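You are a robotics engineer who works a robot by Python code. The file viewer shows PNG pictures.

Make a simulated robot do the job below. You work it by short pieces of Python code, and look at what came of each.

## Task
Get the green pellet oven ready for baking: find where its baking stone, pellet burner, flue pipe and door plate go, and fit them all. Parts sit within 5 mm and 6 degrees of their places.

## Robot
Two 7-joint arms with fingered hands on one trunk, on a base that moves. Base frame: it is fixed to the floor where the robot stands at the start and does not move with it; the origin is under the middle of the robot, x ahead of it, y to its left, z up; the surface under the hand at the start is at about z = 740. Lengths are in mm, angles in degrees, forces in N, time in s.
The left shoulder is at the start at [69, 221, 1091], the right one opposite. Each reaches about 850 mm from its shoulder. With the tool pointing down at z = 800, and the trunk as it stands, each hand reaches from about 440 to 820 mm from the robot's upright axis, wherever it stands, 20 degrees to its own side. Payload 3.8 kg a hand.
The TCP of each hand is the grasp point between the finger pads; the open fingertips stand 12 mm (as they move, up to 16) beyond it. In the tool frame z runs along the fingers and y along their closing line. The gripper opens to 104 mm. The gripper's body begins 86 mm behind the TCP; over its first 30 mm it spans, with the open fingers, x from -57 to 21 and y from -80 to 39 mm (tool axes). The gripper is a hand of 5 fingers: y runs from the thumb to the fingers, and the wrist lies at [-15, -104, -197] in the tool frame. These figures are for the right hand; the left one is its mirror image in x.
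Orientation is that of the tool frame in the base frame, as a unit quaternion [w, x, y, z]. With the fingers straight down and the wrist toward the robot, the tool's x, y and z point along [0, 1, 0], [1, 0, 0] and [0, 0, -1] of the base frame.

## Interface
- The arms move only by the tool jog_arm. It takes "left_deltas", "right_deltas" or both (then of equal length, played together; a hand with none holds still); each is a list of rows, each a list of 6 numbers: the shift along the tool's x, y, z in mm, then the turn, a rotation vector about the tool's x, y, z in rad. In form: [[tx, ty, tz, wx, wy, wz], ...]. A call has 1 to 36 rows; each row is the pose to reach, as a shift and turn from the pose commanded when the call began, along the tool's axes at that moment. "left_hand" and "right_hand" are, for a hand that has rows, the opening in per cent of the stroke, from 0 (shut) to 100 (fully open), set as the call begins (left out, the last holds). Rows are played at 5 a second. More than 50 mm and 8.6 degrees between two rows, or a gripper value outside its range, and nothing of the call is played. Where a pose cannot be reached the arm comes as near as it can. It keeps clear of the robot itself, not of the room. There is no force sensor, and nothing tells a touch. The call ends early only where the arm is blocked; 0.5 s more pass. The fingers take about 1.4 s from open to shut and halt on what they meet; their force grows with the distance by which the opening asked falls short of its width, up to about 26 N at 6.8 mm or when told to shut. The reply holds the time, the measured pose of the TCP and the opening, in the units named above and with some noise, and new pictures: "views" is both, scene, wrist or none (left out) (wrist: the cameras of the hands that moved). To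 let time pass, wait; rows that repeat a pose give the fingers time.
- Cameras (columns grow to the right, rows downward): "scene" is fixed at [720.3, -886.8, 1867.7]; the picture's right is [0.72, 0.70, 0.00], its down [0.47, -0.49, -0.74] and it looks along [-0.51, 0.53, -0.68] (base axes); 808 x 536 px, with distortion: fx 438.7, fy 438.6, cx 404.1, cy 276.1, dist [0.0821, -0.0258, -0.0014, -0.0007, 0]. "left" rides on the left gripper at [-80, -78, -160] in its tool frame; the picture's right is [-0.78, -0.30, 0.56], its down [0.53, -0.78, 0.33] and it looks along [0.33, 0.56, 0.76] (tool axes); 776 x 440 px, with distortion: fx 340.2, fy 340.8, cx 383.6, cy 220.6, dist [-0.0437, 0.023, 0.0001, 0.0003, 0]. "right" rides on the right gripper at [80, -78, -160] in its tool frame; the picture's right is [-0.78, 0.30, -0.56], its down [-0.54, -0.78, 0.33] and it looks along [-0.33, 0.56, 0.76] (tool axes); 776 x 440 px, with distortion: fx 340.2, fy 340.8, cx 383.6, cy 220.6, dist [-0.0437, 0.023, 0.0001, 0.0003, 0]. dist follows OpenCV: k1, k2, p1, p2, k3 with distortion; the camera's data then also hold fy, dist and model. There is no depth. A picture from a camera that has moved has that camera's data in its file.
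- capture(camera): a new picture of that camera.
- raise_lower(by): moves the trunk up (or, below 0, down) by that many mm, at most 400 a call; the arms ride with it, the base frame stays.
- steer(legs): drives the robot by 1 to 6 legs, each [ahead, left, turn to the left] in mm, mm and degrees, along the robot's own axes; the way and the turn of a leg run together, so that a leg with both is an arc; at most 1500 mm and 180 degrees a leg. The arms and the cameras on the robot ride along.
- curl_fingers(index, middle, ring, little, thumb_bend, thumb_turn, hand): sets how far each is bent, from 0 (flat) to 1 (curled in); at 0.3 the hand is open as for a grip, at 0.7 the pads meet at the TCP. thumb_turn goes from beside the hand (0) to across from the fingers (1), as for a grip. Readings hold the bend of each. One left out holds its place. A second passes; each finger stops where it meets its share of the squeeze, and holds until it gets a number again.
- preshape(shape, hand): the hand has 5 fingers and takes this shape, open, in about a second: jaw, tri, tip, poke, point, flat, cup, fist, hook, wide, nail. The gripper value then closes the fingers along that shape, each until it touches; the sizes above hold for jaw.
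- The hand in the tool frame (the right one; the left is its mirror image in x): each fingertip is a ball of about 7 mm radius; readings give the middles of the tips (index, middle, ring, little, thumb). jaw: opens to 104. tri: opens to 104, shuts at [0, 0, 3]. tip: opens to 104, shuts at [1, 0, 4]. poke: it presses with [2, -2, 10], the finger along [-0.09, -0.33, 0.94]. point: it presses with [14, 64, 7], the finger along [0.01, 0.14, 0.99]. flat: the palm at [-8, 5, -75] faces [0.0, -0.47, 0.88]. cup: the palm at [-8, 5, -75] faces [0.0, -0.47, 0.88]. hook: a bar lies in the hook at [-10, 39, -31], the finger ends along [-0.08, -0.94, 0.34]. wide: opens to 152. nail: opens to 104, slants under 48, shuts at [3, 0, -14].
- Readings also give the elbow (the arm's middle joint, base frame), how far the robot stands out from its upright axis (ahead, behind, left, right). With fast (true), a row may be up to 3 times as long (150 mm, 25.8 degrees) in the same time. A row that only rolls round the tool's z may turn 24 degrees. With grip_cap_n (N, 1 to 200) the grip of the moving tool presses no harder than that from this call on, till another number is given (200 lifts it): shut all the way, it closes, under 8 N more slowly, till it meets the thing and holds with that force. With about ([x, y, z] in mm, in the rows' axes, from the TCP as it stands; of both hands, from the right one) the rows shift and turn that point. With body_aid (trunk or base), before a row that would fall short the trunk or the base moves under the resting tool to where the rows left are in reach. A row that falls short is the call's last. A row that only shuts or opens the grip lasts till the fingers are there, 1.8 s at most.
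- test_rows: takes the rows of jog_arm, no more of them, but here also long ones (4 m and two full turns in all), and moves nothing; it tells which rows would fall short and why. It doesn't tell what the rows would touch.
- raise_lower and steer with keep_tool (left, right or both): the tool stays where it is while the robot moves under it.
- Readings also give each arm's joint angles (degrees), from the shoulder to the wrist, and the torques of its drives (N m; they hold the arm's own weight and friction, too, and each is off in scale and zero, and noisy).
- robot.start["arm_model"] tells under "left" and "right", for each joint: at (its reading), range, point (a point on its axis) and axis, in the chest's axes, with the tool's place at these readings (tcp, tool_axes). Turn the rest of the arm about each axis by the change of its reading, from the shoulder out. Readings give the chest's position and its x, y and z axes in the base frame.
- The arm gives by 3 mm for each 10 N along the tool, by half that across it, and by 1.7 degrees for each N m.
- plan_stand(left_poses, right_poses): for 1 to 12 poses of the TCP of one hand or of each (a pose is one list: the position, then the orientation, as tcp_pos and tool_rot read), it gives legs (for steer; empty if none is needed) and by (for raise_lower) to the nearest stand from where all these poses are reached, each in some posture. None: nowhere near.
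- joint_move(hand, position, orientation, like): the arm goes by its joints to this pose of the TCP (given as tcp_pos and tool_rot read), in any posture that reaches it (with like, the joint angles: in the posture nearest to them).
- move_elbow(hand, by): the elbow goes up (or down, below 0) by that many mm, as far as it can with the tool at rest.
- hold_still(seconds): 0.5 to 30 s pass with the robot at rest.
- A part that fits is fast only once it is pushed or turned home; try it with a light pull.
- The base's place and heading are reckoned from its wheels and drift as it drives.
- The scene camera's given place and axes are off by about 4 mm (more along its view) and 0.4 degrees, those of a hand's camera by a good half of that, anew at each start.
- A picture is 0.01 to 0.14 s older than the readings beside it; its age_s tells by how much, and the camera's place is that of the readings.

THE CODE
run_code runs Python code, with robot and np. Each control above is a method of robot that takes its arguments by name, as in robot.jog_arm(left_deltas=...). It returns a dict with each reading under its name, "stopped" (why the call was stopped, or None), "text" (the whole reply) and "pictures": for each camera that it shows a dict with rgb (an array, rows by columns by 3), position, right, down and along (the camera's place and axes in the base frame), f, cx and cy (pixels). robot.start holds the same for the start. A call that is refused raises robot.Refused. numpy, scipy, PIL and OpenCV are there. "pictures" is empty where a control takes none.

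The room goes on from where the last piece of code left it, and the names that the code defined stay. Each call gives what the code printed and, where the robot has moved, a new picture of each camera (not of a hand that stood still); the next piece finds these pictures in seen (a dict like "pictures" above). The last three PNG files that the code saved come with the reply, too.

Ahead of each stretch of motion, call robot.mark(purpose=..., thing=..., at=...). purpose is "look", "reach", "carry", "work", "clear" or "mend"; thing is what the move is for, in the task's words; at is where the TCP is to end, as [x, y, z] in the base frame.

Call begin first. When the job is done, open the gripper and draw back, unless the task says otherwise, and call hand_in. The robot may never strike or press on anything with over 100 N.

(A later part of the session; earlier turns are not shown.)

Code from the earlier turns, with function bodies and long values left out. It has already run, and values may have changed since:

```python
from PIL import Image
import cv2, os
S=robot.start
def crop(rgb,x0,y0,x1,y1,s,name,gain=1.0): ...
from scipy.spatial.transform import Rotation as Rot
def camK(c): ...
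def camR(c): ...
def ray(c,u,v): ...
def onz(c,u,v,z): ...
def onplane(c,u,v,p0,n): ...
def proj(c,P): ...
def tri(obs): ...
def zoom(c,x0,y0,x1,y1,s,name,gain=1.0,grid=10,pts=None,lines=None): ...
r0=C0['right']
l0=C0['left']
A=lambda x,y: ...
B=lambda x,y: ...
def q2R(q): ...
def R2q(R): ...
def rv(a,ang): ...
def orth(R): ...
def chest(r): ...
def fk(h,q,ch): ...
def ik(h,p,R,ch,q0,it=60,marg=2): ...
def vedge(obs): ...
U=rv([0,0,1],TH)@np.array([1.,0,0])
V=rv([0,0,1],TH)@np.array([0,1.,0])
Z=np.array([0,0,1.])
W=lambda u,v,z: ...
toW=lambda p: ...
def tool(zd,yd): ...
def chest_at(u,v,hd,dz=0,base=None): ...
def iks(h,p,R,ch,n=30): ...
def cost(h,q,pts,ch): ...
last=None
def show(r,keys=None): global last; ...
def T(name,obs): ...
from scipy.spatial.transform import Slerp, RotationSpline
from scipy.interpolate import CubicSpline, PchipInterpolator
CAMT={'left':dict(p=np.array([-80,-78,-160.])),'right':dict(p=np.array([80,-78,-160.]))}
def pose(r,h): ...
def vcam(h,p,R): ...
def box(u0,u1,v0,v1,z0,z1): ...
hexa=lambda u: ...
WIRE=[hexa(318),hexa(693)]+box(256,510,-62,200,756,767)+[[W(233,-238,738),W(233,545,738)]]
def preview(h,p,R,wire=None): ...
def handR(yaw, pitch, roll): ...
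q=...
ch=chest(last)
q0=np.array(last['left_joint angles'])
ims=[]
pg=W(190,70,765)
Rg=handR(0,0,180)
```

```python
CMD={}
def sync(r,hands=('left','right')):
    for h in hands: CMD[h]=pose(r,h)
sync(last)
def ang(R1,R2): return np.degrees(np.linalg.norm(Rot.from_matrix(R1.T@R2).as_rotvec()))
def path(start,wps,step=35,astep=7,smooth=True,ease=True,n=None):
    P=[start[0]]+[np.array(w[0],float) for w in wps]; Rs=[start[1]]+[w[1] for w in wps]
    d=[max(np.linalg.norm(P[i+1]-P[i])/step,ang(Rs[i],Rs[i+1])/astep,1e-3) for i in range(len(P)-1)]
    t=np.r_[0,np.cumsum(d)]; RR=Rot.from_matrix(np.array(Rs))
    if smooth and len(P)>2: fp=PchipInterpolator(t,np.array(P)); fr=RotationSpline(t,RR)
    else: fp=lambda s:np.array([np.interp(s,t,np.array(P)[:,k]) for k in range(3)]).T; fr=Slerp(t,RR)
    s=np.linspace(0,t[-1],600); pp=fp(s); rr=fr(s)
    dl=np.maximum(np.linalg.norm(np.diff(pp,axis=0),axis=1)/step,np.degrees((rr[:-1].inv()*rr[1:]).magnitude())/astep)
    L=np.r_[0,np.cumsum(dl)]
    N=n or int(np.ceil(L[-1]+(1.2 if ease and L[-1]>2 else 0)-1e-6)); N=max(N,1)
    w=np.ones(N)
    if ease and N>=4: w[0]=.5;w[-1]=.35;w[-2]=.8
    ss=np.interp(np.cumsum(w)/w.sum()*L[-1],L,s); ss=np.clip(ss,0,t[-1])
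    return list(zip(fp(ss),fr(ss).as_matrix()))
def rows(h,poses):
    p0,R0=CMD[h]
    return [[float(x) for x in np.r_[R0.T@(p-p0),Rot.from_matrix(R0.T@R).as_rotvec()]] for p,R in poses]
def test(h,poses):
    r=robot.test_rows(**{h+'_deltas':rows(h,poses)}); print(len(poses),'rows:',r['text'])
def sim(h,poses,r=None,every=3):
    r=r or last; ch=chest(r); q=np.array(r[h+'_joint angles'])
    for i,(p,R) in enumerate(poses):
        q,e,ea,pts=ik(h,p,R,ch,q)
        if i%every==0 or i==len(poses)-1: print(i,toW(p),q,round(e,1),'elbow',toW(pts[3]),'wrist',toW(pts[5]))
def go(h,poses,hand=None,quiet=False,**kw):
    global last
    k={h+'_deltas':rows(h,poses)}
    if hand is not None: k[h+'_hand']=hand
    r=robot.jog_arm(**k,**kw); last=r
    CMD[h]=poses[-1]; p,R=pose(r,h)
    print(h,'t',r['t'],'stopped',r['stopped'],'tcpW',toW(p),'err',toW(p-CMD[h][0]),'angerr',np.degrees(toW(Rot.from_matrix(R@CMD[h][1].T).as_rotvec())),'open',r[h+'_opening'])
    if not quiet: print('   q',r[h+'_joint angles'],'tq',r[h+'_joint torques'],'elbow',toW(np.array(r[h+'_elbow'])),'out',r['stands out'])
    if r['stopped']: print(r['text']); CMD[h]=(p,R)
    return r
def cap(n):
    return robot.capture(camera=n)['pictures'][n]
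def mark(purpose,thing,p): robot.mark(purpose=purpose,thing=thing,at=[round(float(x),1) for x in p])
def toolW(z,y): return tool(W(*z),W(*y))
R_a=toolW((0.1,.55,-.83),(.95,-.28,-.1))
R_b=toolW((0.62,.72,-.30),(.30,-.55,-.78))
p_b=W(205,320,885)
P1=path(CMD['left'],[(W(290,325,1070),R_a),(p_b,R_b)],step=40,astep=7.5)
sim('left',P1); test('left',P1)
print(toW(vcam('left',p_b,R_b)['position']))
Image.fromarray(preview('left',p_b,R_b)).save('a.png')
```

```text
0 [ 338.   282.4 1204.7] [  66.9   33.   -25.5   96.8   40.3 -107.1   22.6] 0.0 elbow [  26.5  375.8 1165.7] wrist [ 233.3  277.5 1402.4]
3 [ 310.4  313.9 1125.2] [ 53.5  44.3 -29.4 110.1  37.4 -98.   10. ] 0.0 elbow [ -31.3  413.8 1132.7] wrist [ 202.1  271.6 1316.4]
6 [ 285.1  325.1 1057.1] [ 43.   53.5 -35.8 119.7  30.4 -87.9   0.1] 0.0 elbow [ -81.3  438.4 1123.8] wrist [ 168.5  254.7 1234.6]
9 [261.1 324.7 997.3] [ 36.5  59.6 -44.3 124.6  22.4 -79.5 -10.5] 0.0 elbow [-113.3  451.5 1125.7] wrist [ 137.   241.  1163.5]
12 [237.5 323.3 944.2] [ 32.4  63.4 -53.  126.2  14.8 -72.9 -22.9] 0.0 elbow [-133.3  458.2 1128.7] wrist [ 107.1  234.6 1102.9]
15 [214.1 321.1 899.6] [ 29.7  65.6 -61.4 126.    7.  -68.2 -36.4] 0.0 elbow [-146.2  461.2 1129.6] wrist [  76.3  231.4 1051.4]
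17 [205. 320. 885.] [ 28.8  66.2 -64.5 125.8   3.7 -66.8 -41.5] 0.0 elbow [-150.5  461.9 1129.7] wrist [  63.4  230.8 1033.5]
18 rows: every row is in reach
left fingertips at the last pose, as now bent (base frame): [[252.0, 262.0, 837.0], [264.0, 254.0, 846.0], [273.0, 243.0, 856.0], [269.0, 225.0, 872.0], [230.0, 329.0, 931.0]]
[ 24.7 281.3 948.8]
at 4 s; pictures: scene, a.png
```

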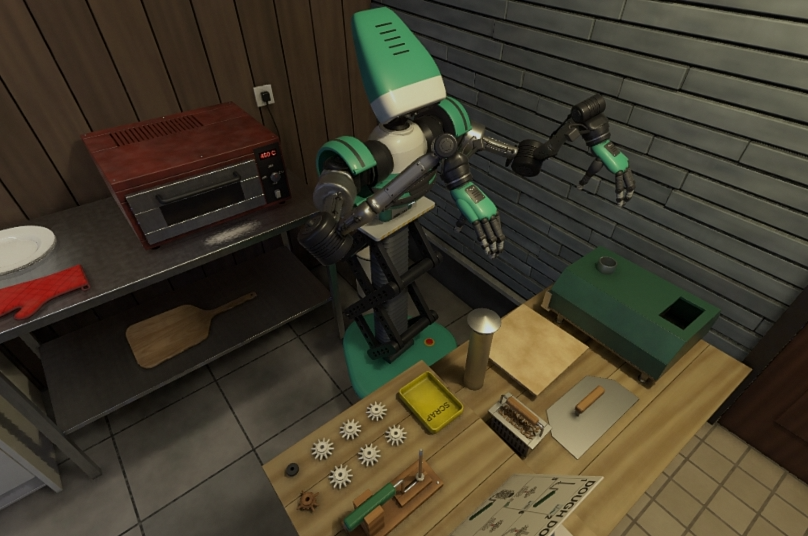

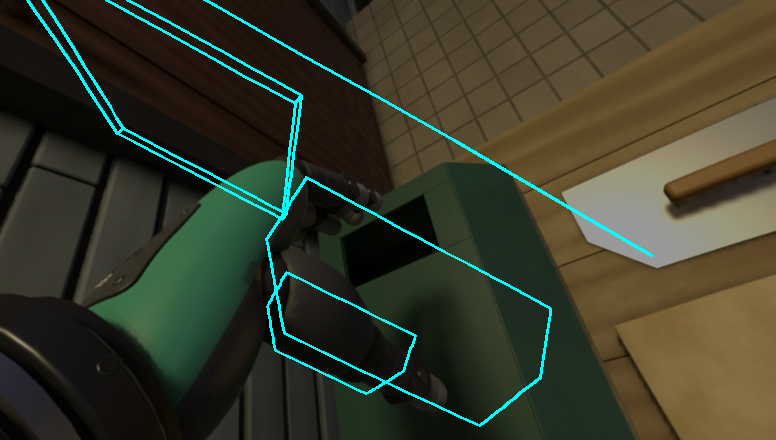

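```python
ims=[]
for p,R in ((W(215,270,885),toolW((0.78,.55,-.30),(.10,-.55,-.78))),(W(215,280,920),toolW((0.8,.52,-.22),(.25,-.70,-.62))),(W(215,260,900),toolW((0.85,.45,-.22),(.1,-.55,-.8))),(W(215,240,870),toolW((0.85,.48,-.15),(.1,-.4,-.9)))):
    print(toW(vcam('left',p,R)['position'])); ims.append(preview('left',p,R))
Image.fromarray(np.vstack([np.hstack(ims[:2]),np.hstack(ims[2:])])).save('a.png')
```

```text
[ 33.3 276.5 955.9]
[ 22.1 288.6 948.1]
[ 30.3 287.2 956.9]
[ 31.3 257.3 933.5]
at 4 s; pictures: a.png
```

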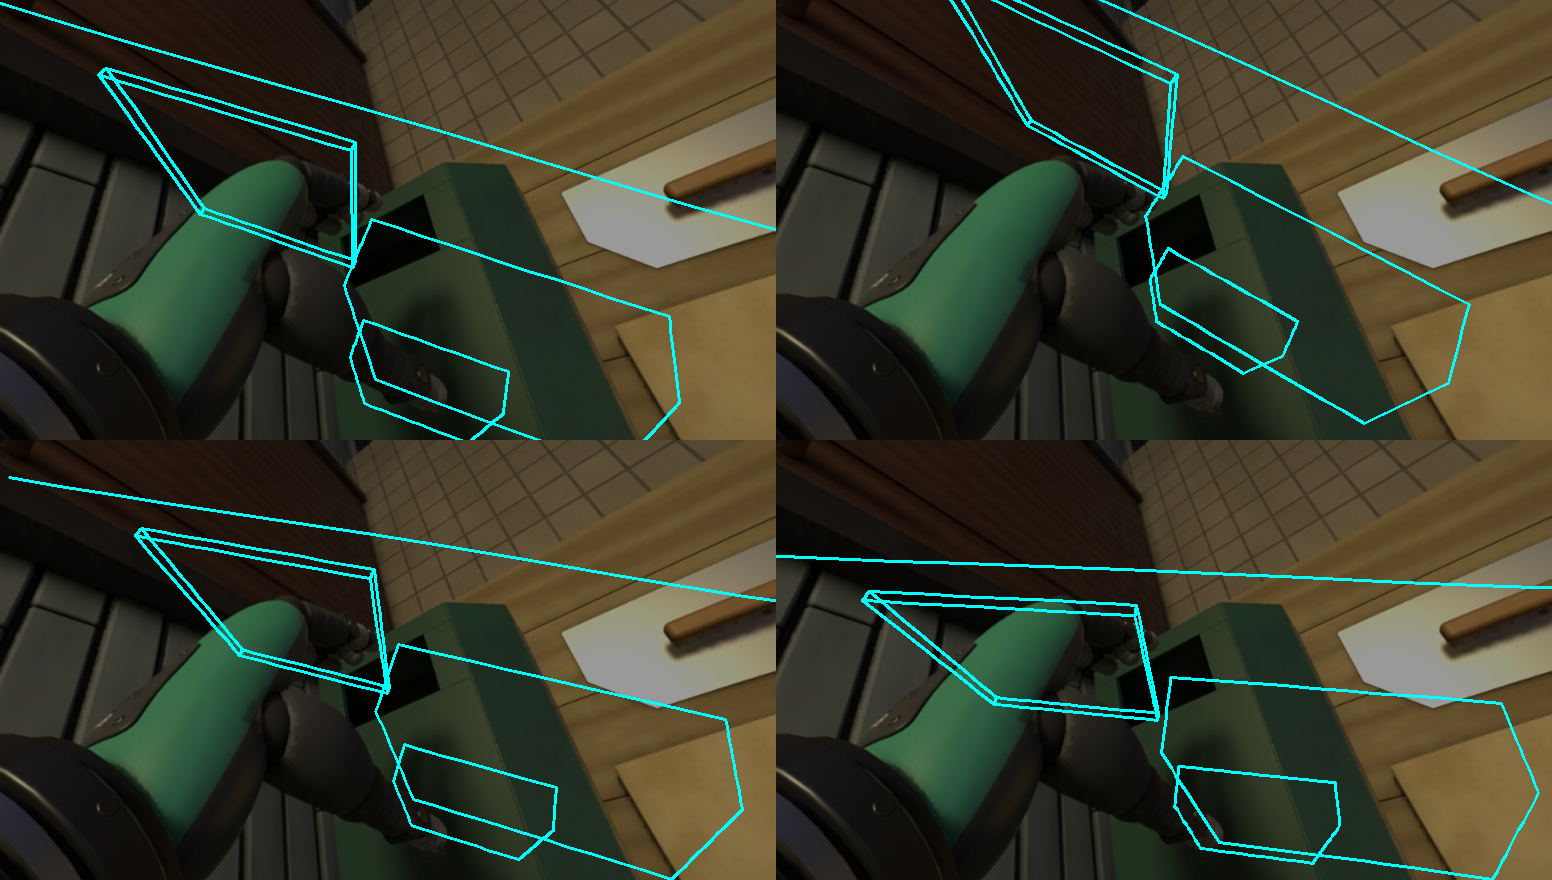

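```python
R_b=toolW((0.8,.52,-.22),(.25,-.70,-.62)); p_b=W(212,280,905)
R_a=toolW((0.25,.5,-.83),(.9,-.38,-.0))
P1=path(CMD['left'],[(W(285,295,1075),R_a),(p_b,R_b)],step=40,astep=7.5)
t=robot.test_rows(left_deltas=rows('left',P1)); print(t['text'])
if 'every row is in reach' in t['text']:
    mark('reach','baking stone',W(190,70,765))
    r=go('left',P1)
    cl2=cap('left'); zoom(cl2,340,120,776,440,3,'a.png',2.0)
```

```text
every row is in reach
left fingertips at the last pose, as now bent (base frame): [[254.0, 213.0, 864.0], [263.0, 204.0, 875.0], [267.0, 193.0, 888.0], [256.0, 179.0, 905.0], [234.0, 296.0, 944.0]]
left t 8.1 stopped None tcpW [208.7 281.2 906.2] err [-3.3  1.2  1.2] angerr [ 0.  -0.3 -0.1] open 103.7
   q [16.3, 71.1, -56.6, 130.3, -11.4, -48.9, -35.9] tq [6.08, 6.42, 4.88, 4.93, -0.66, 0.14, 0.13] elbow [-186.2  469.6 1140.9] out [537.0, 349.0, 562.0, 515.0]
at 8 s; pictures: scene, right, left, a.png
```

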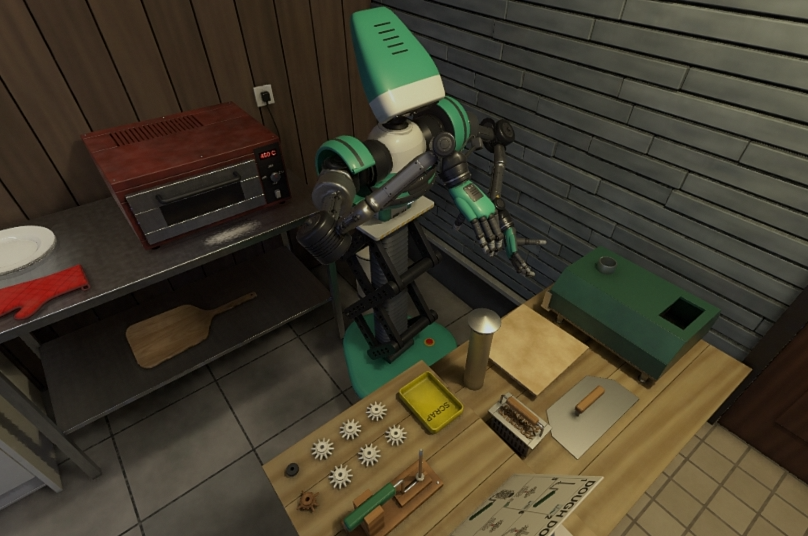

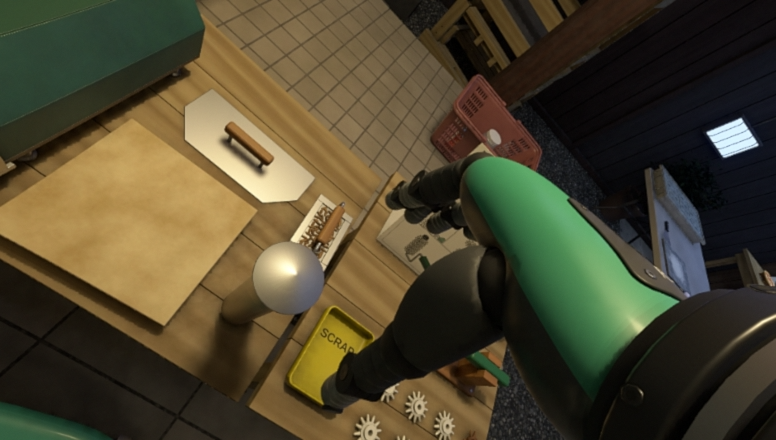

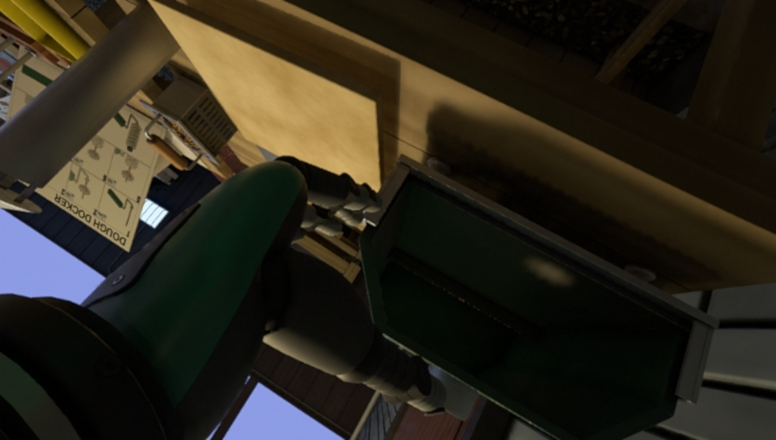

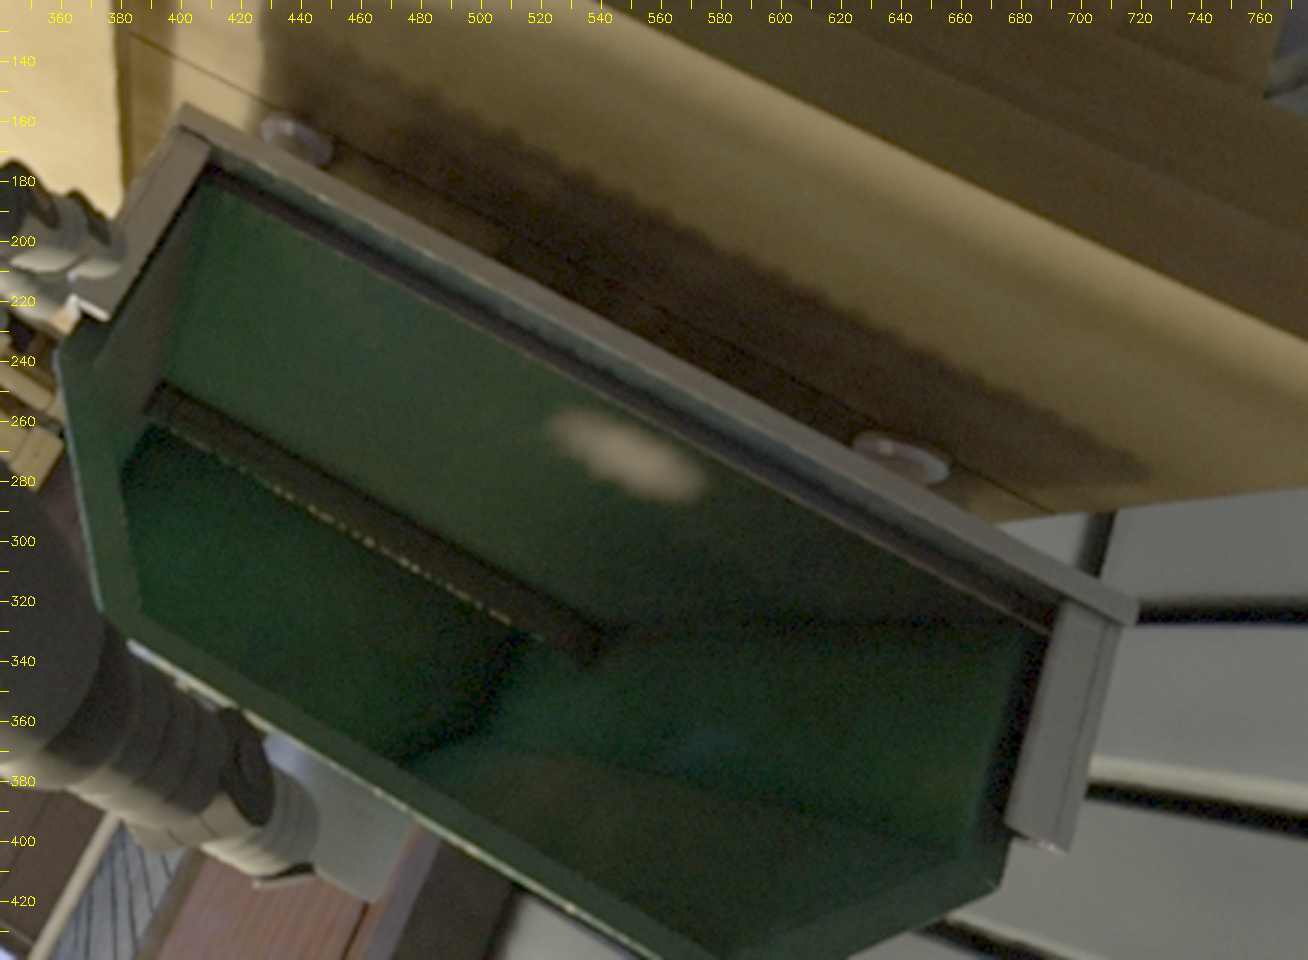

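```python
def capn(n,k=6):
    cs=[cap(n) for _ in range(k)]; c=dict(cs[-1]); c['rgb']=np.mean([x['rgb'].astype(np.float32) for x in cs],0)
    for key in ('position','right','down','along'): c[key]=np.mean([x[key] for x in cs],0)
    return c
def rect(c,plane,val,a0,a1,b0,b1,s,name=None,gain=1.0,grid=20,fr=None,mul=1.0):
    # plane 'u': x axis = V (left is larger), y axis = z ; plane 'z': x axis = V, y axis = U ; plane 'v': x axis = U, y = z
    fr=fr or W
    na=int(abs(a1-a0)*s);nb=int(abs(b1-b0)*s)
    sa=np.sign(a1-a0); sb=np.sign(b1-b0)
    a=a0+sa*np.arange(na)/s;b=b1-sb*np.arange(nb)/s;AA,BB=np.meshgrid(a,b)
    O=fr(0,0,0);eu=fr(1,0,0)-O;ev=fr(0,1,0)-O;ez=fr(0,0,1)-O
    if plane=='u': P=O+val*eu+AA[...,None]*ev+BB[...,None]*ez
    elif plane=='z': P=O+val*ez+AA[...,None]*ev+BB[...,None]*eu
    else: P=O+val*ev+AA[...,None]*eu+BB[...,None]*ez
    q=(P-c['position'])@camR(c); x=q[...,0]/q[...,2];y=q[...,1]/q[...,2];r2=x*x+y*y;k=c['dist']
    f=1+k[0]*r2+k[1]*r2*r2
    xd=x*f+2*k[2]*x*y+k[3]*(r2+2*x*x);yd=y*f+k[2]*(r2+2*y*y)+2*k[3]*x*y
    mu=(xd*c['f']+c['cx']).astype(np.float32);mv=(yd*c['fy']+c['cy']).astype(np.float32);mu[(q[...,2]<1)|(r2>2.5)]=-10
    im=cv2.remap(c['rgb'].astype(np.float32),mu,mv,cv2.INTER_CUBIC).clip(0,255)
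    im=np.ascontiguousarray((255*(im*mul/255)**(1/gain)).clip(0,255).astype(np.uint8))
    if grid:
        for v in range(int(np.ceil(min(a0,a1)/grid*2))*grid//2,int(max(a0,a1))+1,grid//2):
            X=int(round((v-a0)*sa*s)); cv2.line(im,(X,0),(X,7),(255,255,0),1); cv2.line(im,(X,nb-7),(X,nb),(255,255,0),1)
            if v%grid==0: cv2.putText(im,str(v),(X-13,20),cv2.FONT_HERSHEY_SIMPLEX,.4,(255,255,0),1)
        for v in range(int(np.ceil(min(b0,b1)/grid*2))*grid//2,int(max(b0,b1))+1,grid//2):
            Y=int(round((b1-v)*sb*s)); cv2.line(im,(0,Y),(7,Y),(255,255,0),1); cv2.line(im,(na-7,Y),(na,Y),(255,255,0),1)
            if v%grid==0: cv2.putText(im,str(v),(9,Y+4),cv2.FONT_HERSHEY_SIMPLEX,.4,(255,255,0),1)
    if name: Image.fromarray(im).save(name)
    return im
cl2=capn('left',10); print(last['t'])
rect(cl2,'u',318,560,200,730,950,4,'a.png',2.0,mul=2)
rect(cl2,'u',255,260,-160,700,900,3.2,'b.png',1.8)
```

```text
8.1
at 8 s; pictures: a.png, b.png
```

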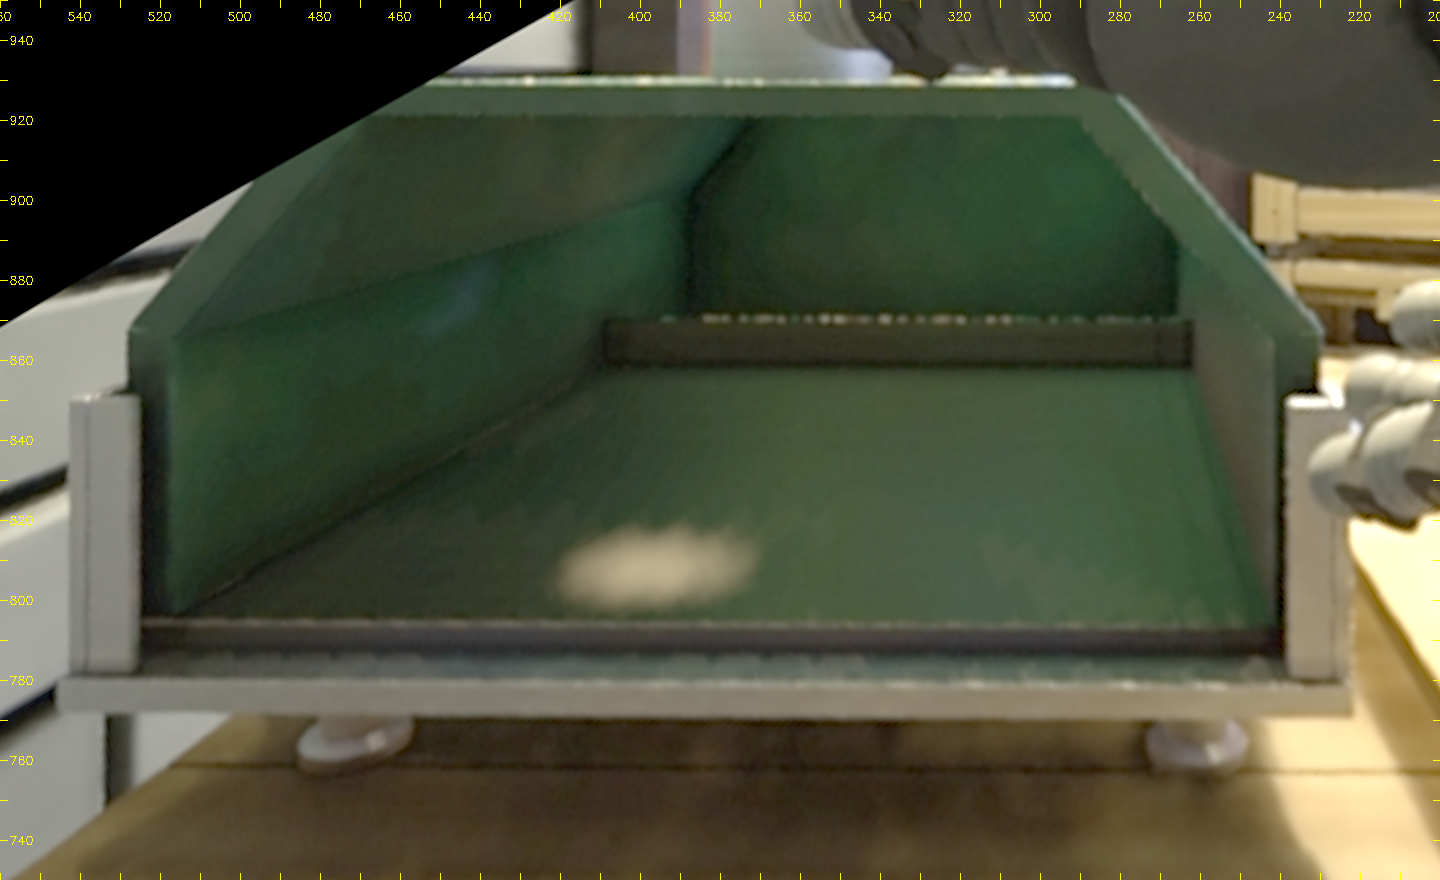

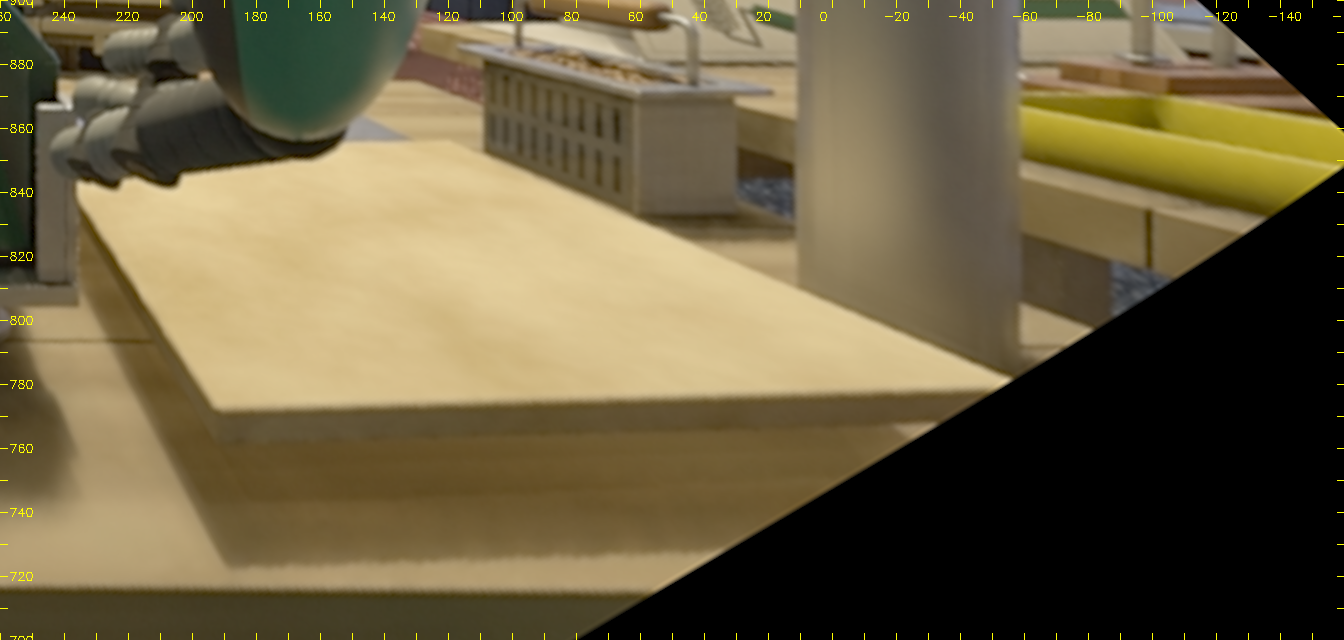

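```python
def toolfr(h,c):
    R=camR(c)@CAMT[h]['R'].T; p=c['position']-R@CAMT[h]['p']
    return lambda a,b,cc:p+R@np.array([a,cc,b])   # plane 'u' = tool x ; picture x = tool z ; picture y = tool y
rect(l0,'u',-6,-140,30,90,-90,6,'a.png',2.0,fr=toolfr('left',l0))
cs2=capn('scene',6)
zoom(cs2,470,170,570,300,8,'b.png',2.0)
```

```text
at 8 s; pictures: a.png, b.png
```

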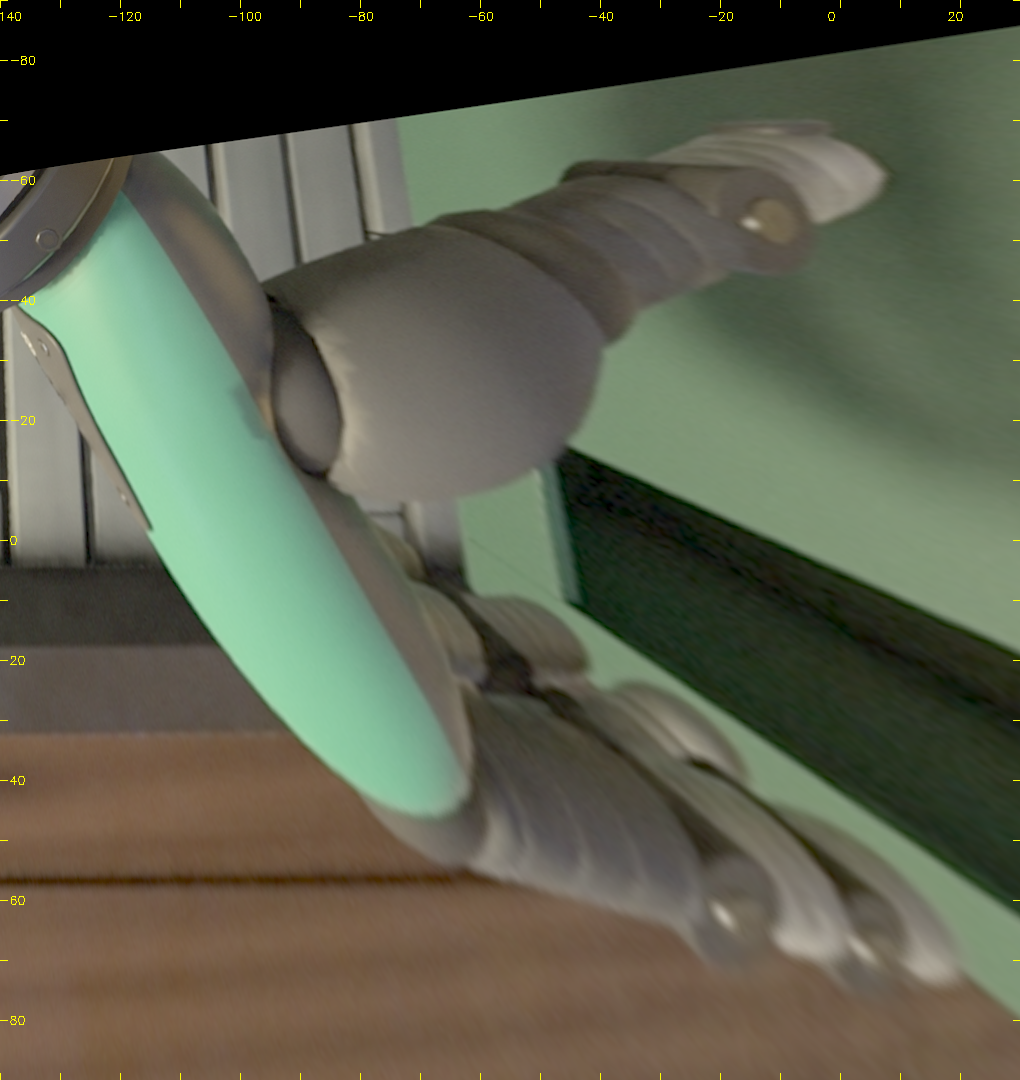

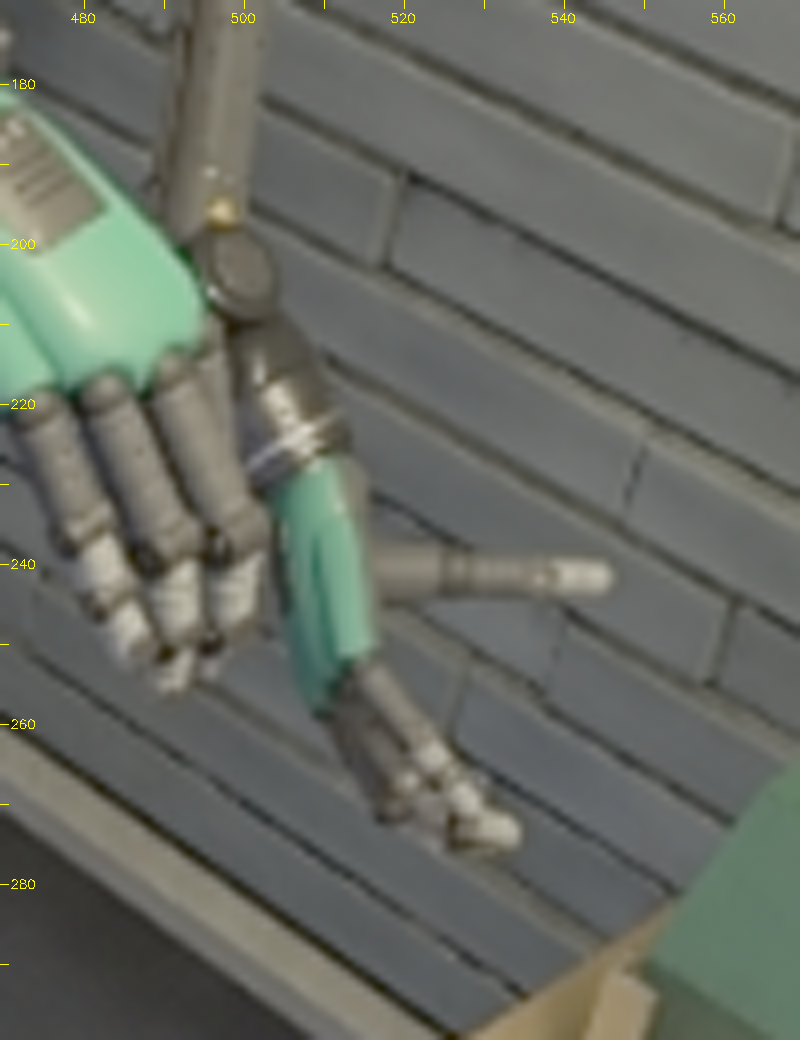

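```python
WIRE=[hexa(318)]+box(256,510,-62,200,762,772)+[[W(233,-238,738),W(233,545,738)]]
ims=[]; q=np.array(last['left_joint angles']); ch=chest(last)
for p,R in ((W(195,130,775),handR(10,0,-135)),(W(190,120,765),handR(15,-3,-145)),(W(185,90,760),handR(0,0,-145)),(W(190,70,760),handR(0,0,-180))):
    q,e,ea,pts=ik('left',p,R,ch,q); print(q,e,toW(vcam('left',p,R)['position'])); ims.append(preview('left',p,R))
Image.fromarray(np.vstack([np.hstack(ims[:2]),np.hstack(ims[2:])])).save('a.png')
```

```text
[  8.3  44.  -66.9 102.7 -58.6 -32.9 -30.5] 0.0002674737626609569 [ 18.5 213.2 773.7]
[  8.5  37.1 -69.6  99.3 -55.3 -45.3 -43.2] 0.0011097890746768885 [  6.6 185.9 774.9]
[ 12.7  41.8 -73.4 101.  -51.2 -31.8 -47.6] 0.0001719241453678323 [ 25.6 201.1 778.3]
[ 21.1  30.7 -84.   97.9 -34.9 -62.1 -85.9] 0.0022154325125283395 [ 30.6 150.6 838.7]
at 8 s; pictures: a.png
```

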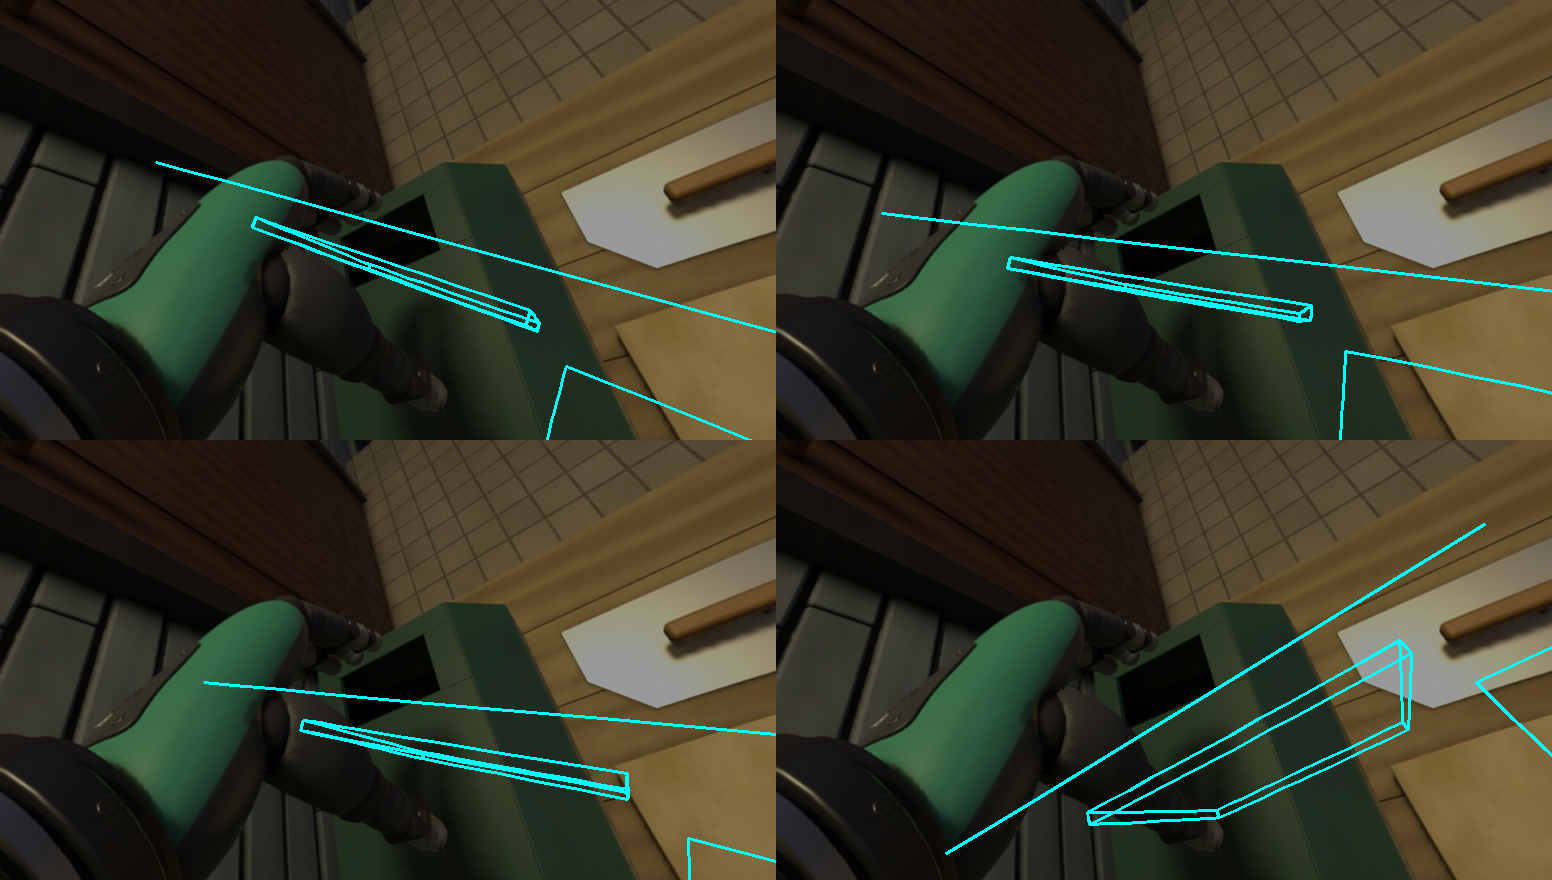

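```python
HANDPTS=np.array([[x,y,z] for x in (-24,58) for y,z in ((74,11),(-68,11),(60,-60),(39,-100),(-80,-116))],float)
def handbox(poses,h='left'):
    for p,R in poses:
        P=np.array([toW(p+R@(a*np.array([1 if h=='left' else -1,1,1]))) for a in HANDPTS]); print(toW(p),'Umax',P[:,0].max().round(),'zmin',P[:,2].min().round())
P2=path(CMD['left'],[(W(185,190,840),handR(16,6,-138)),(W(183,85,770),handR(0,0,-145))],step=38,astep=7)
handbox(P2)
t=robot.test_rows(left_deltas=rows('left',P2)); print(t['text'])
if 'every row is in reach' in t['text']:
    r=go('left',P2)
    cl3=capn('left',8)
    rect(cl3,'u',255,240,-100,700,820,4,'a.png',2.0)
    rect(cl3,'z',738,260,-100,220,520,3,'b.png',2.0)
```

```text
[206.1 266.3 894.8] Umax 261.0 zmin 826.0
[195.6 238.3 874.3] Umax 243.0 zmin 804.0
[187.9 209.5 853.7] Umax 228.0 zmin 783.0
[184. 180. 833.] Umax 216.0 zmin 761.0
[181.7 150.1 812.6] Umax 207.0 zmin 740.0
[180.9 119.9 792.6] Umax 199.0 zmin 719.0
[182.   95.6 776.8] Umax 195.0 zmin 703.0
[183.  85. 770.] Umax 194.0 zmin 696.0
every row is in reach
left fingertips at the last pose, as now bent (base frame): [[189.0, 33.0, 720.0], [188.0, 19.0, 729.0], [182.0, 5.0, 738.0], [162.0, -3.0, 749.0], [196.0, 95.0, 820.0]]
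left t 10.1 stopped None tcpW [180.7  85.5 771.4] err [-2.3  0.5  1.4] angerr [ 0.  -0.2 -0.3] open 103.7
   q [12.9, 42.9, -74.2, 104.0, -49.6, -33.5, -49.5] tq [5.42, 2.05, 3.06, 6.75, -0.54, 0.19, 0.12] elbow [-167.9  380.4 1025.1] out [537.0, 349.0, 471.0, 515.0]
at 10 s; pictures: scene, left, a.png, b.png
```

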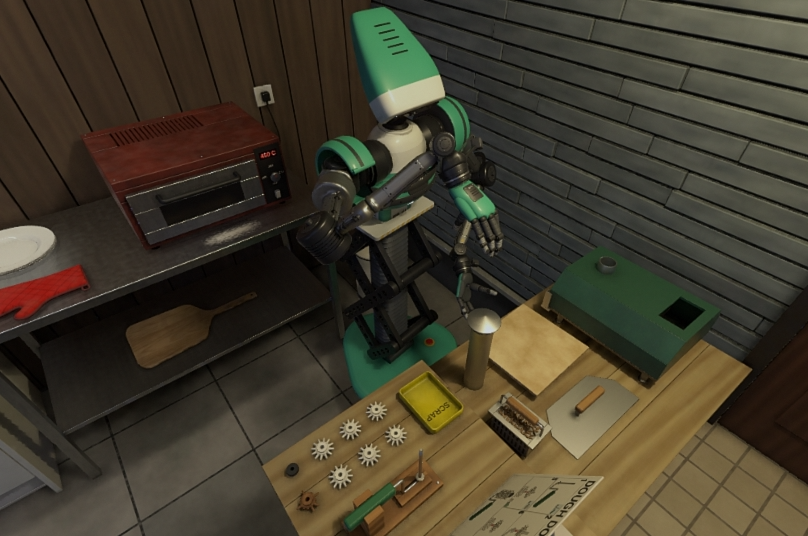

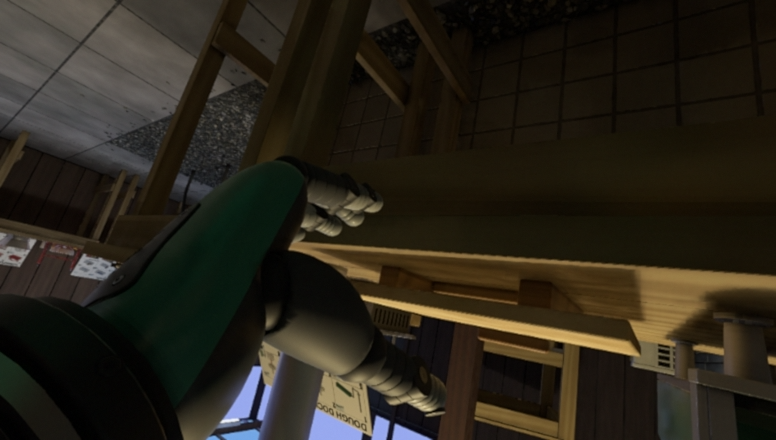

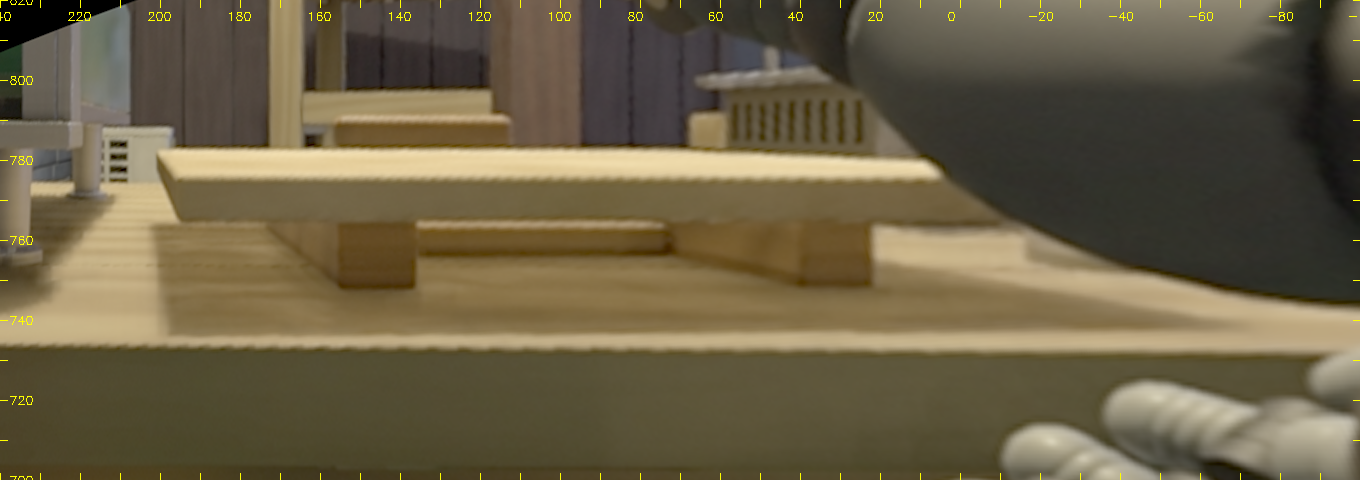

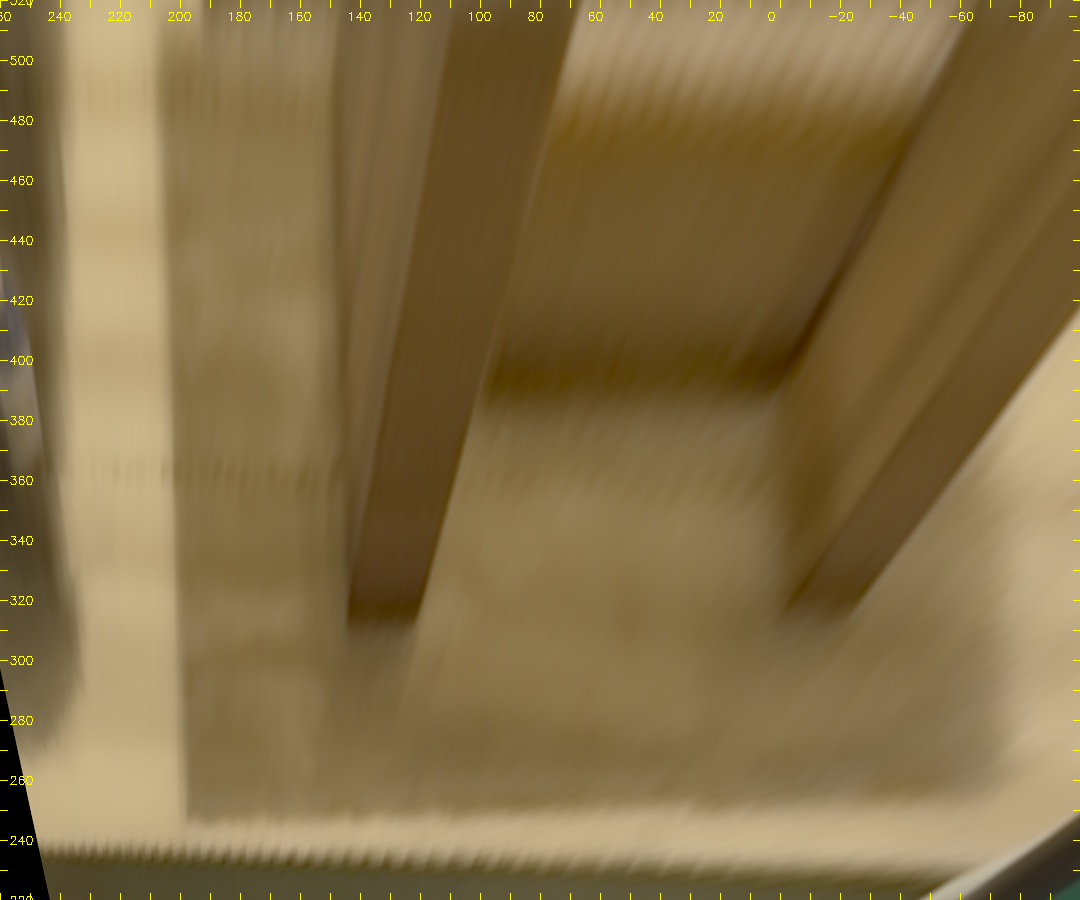

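```python
def tipsW(r,h):
    p,R=pose(r,h); return np.array([p+R@np.array(a) for a in r[h+'_fingertips']])
uvL=proj(l0,tipsW(S,'left')); uvR=proj(r0,tipsW(S,'right')); print(uvL,uvR)
zoom(l0,260,140,460,430,4,'a.png',1.8,pts=uvL)
zoom(r0,305,140,505,430,4,'b.png',1.8,pts=uvR)
```

```text
[[372.2 201.5]
 [353.4 214.2]
 [331.7 225.1]
 [297.1 231.9]
 [428.7 390.8]] [[396.4 202. ]
 [415.8 214.4]
 [438.  227.5]
 [471.6 231.8]
 [341.  392. ]]
at 10 s; pictures: a.png, b.png
```

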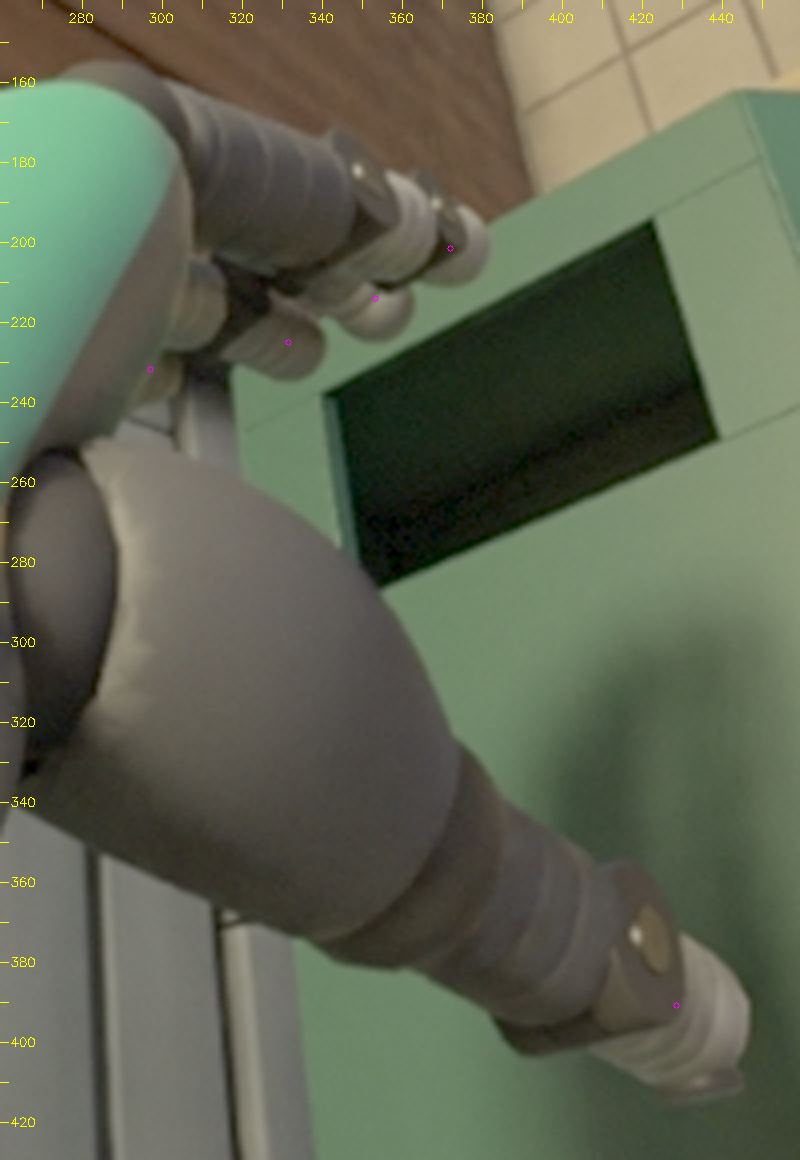

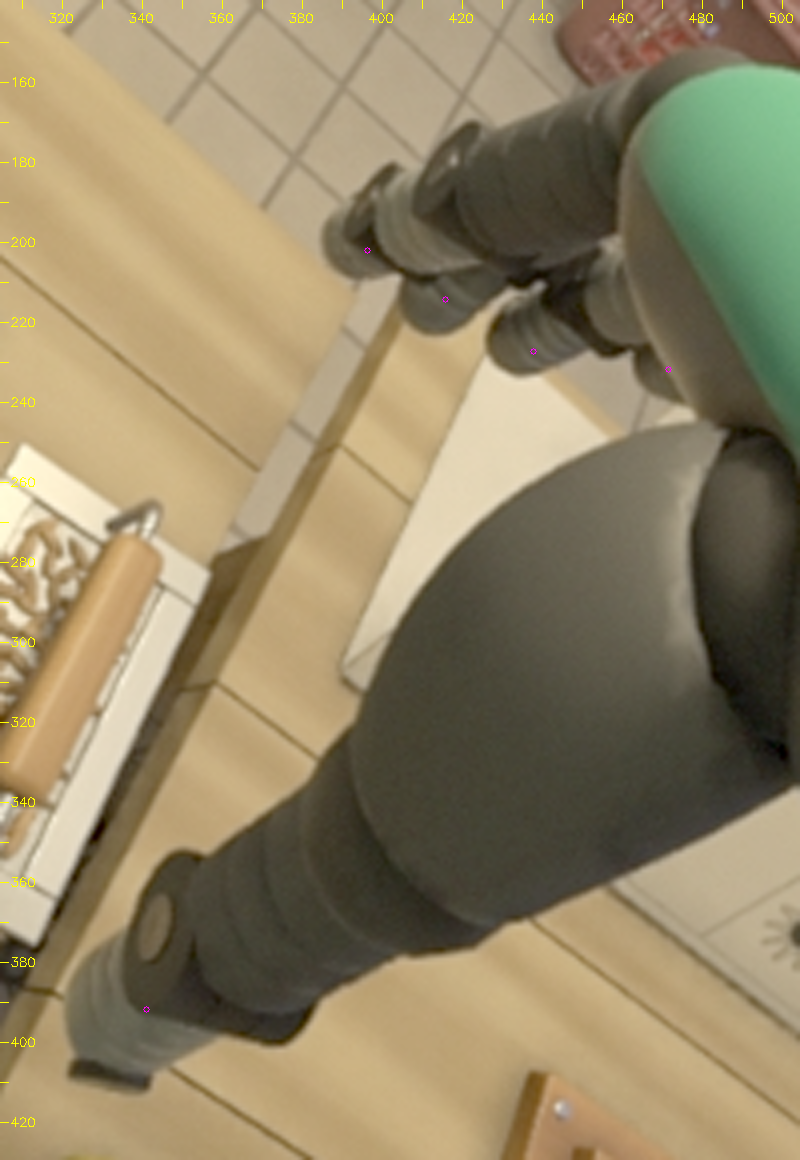

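```python
p,R=pose(S,'left')
for n,uv,xs in (('PIP',(351,183),(-15,-17,-19)),('DIP',(370,191),(-13,-14,-15)),('IP',(421.5,374),(-8,-10,-12)),('MCP',(287,170),(-12,-16)),('thenar',(322,312),(-5,-10,-15))):
    print(n,[ (R.T@(onplane(l0,*uv,p+R@np.array([x,0,0]),R[:,0])-p)).round(1).tolist() for x in xs])
zoom(cl2,350,140,450,260,8,'a.png',2.2)
zoom(cl2,650,290,740,430,8,'b.png',2.2)
zoom(cl3,590,260,776,440,6,'c.png',2.0)
```

```text
PIP [[-15.0, 46.0, -34.4], [-17.0, 42.2, -38.3], [-19.0, 38.4, -42.1]]
DIP [[-13.0, 54.8, -10.1], [-14.0, 52.8, -12.3], [-15.0, 50.8, -14.5]]
IP [[-8.0, -53.8, -16.3], [-10.0, -54.5, -20.2], [-12.0, -55.2, -24.2]]
MCP [[-12.0, 29.8, -80.2], [-16.0, 23.4, -84.8]]
thenar [[-5.0, -30.1, -68.6], [-10.0, -33.4, -74.6], [-15.0, -36.6, -80.6]]
at 10 s; pictures: a.png, b.png, c.png
```

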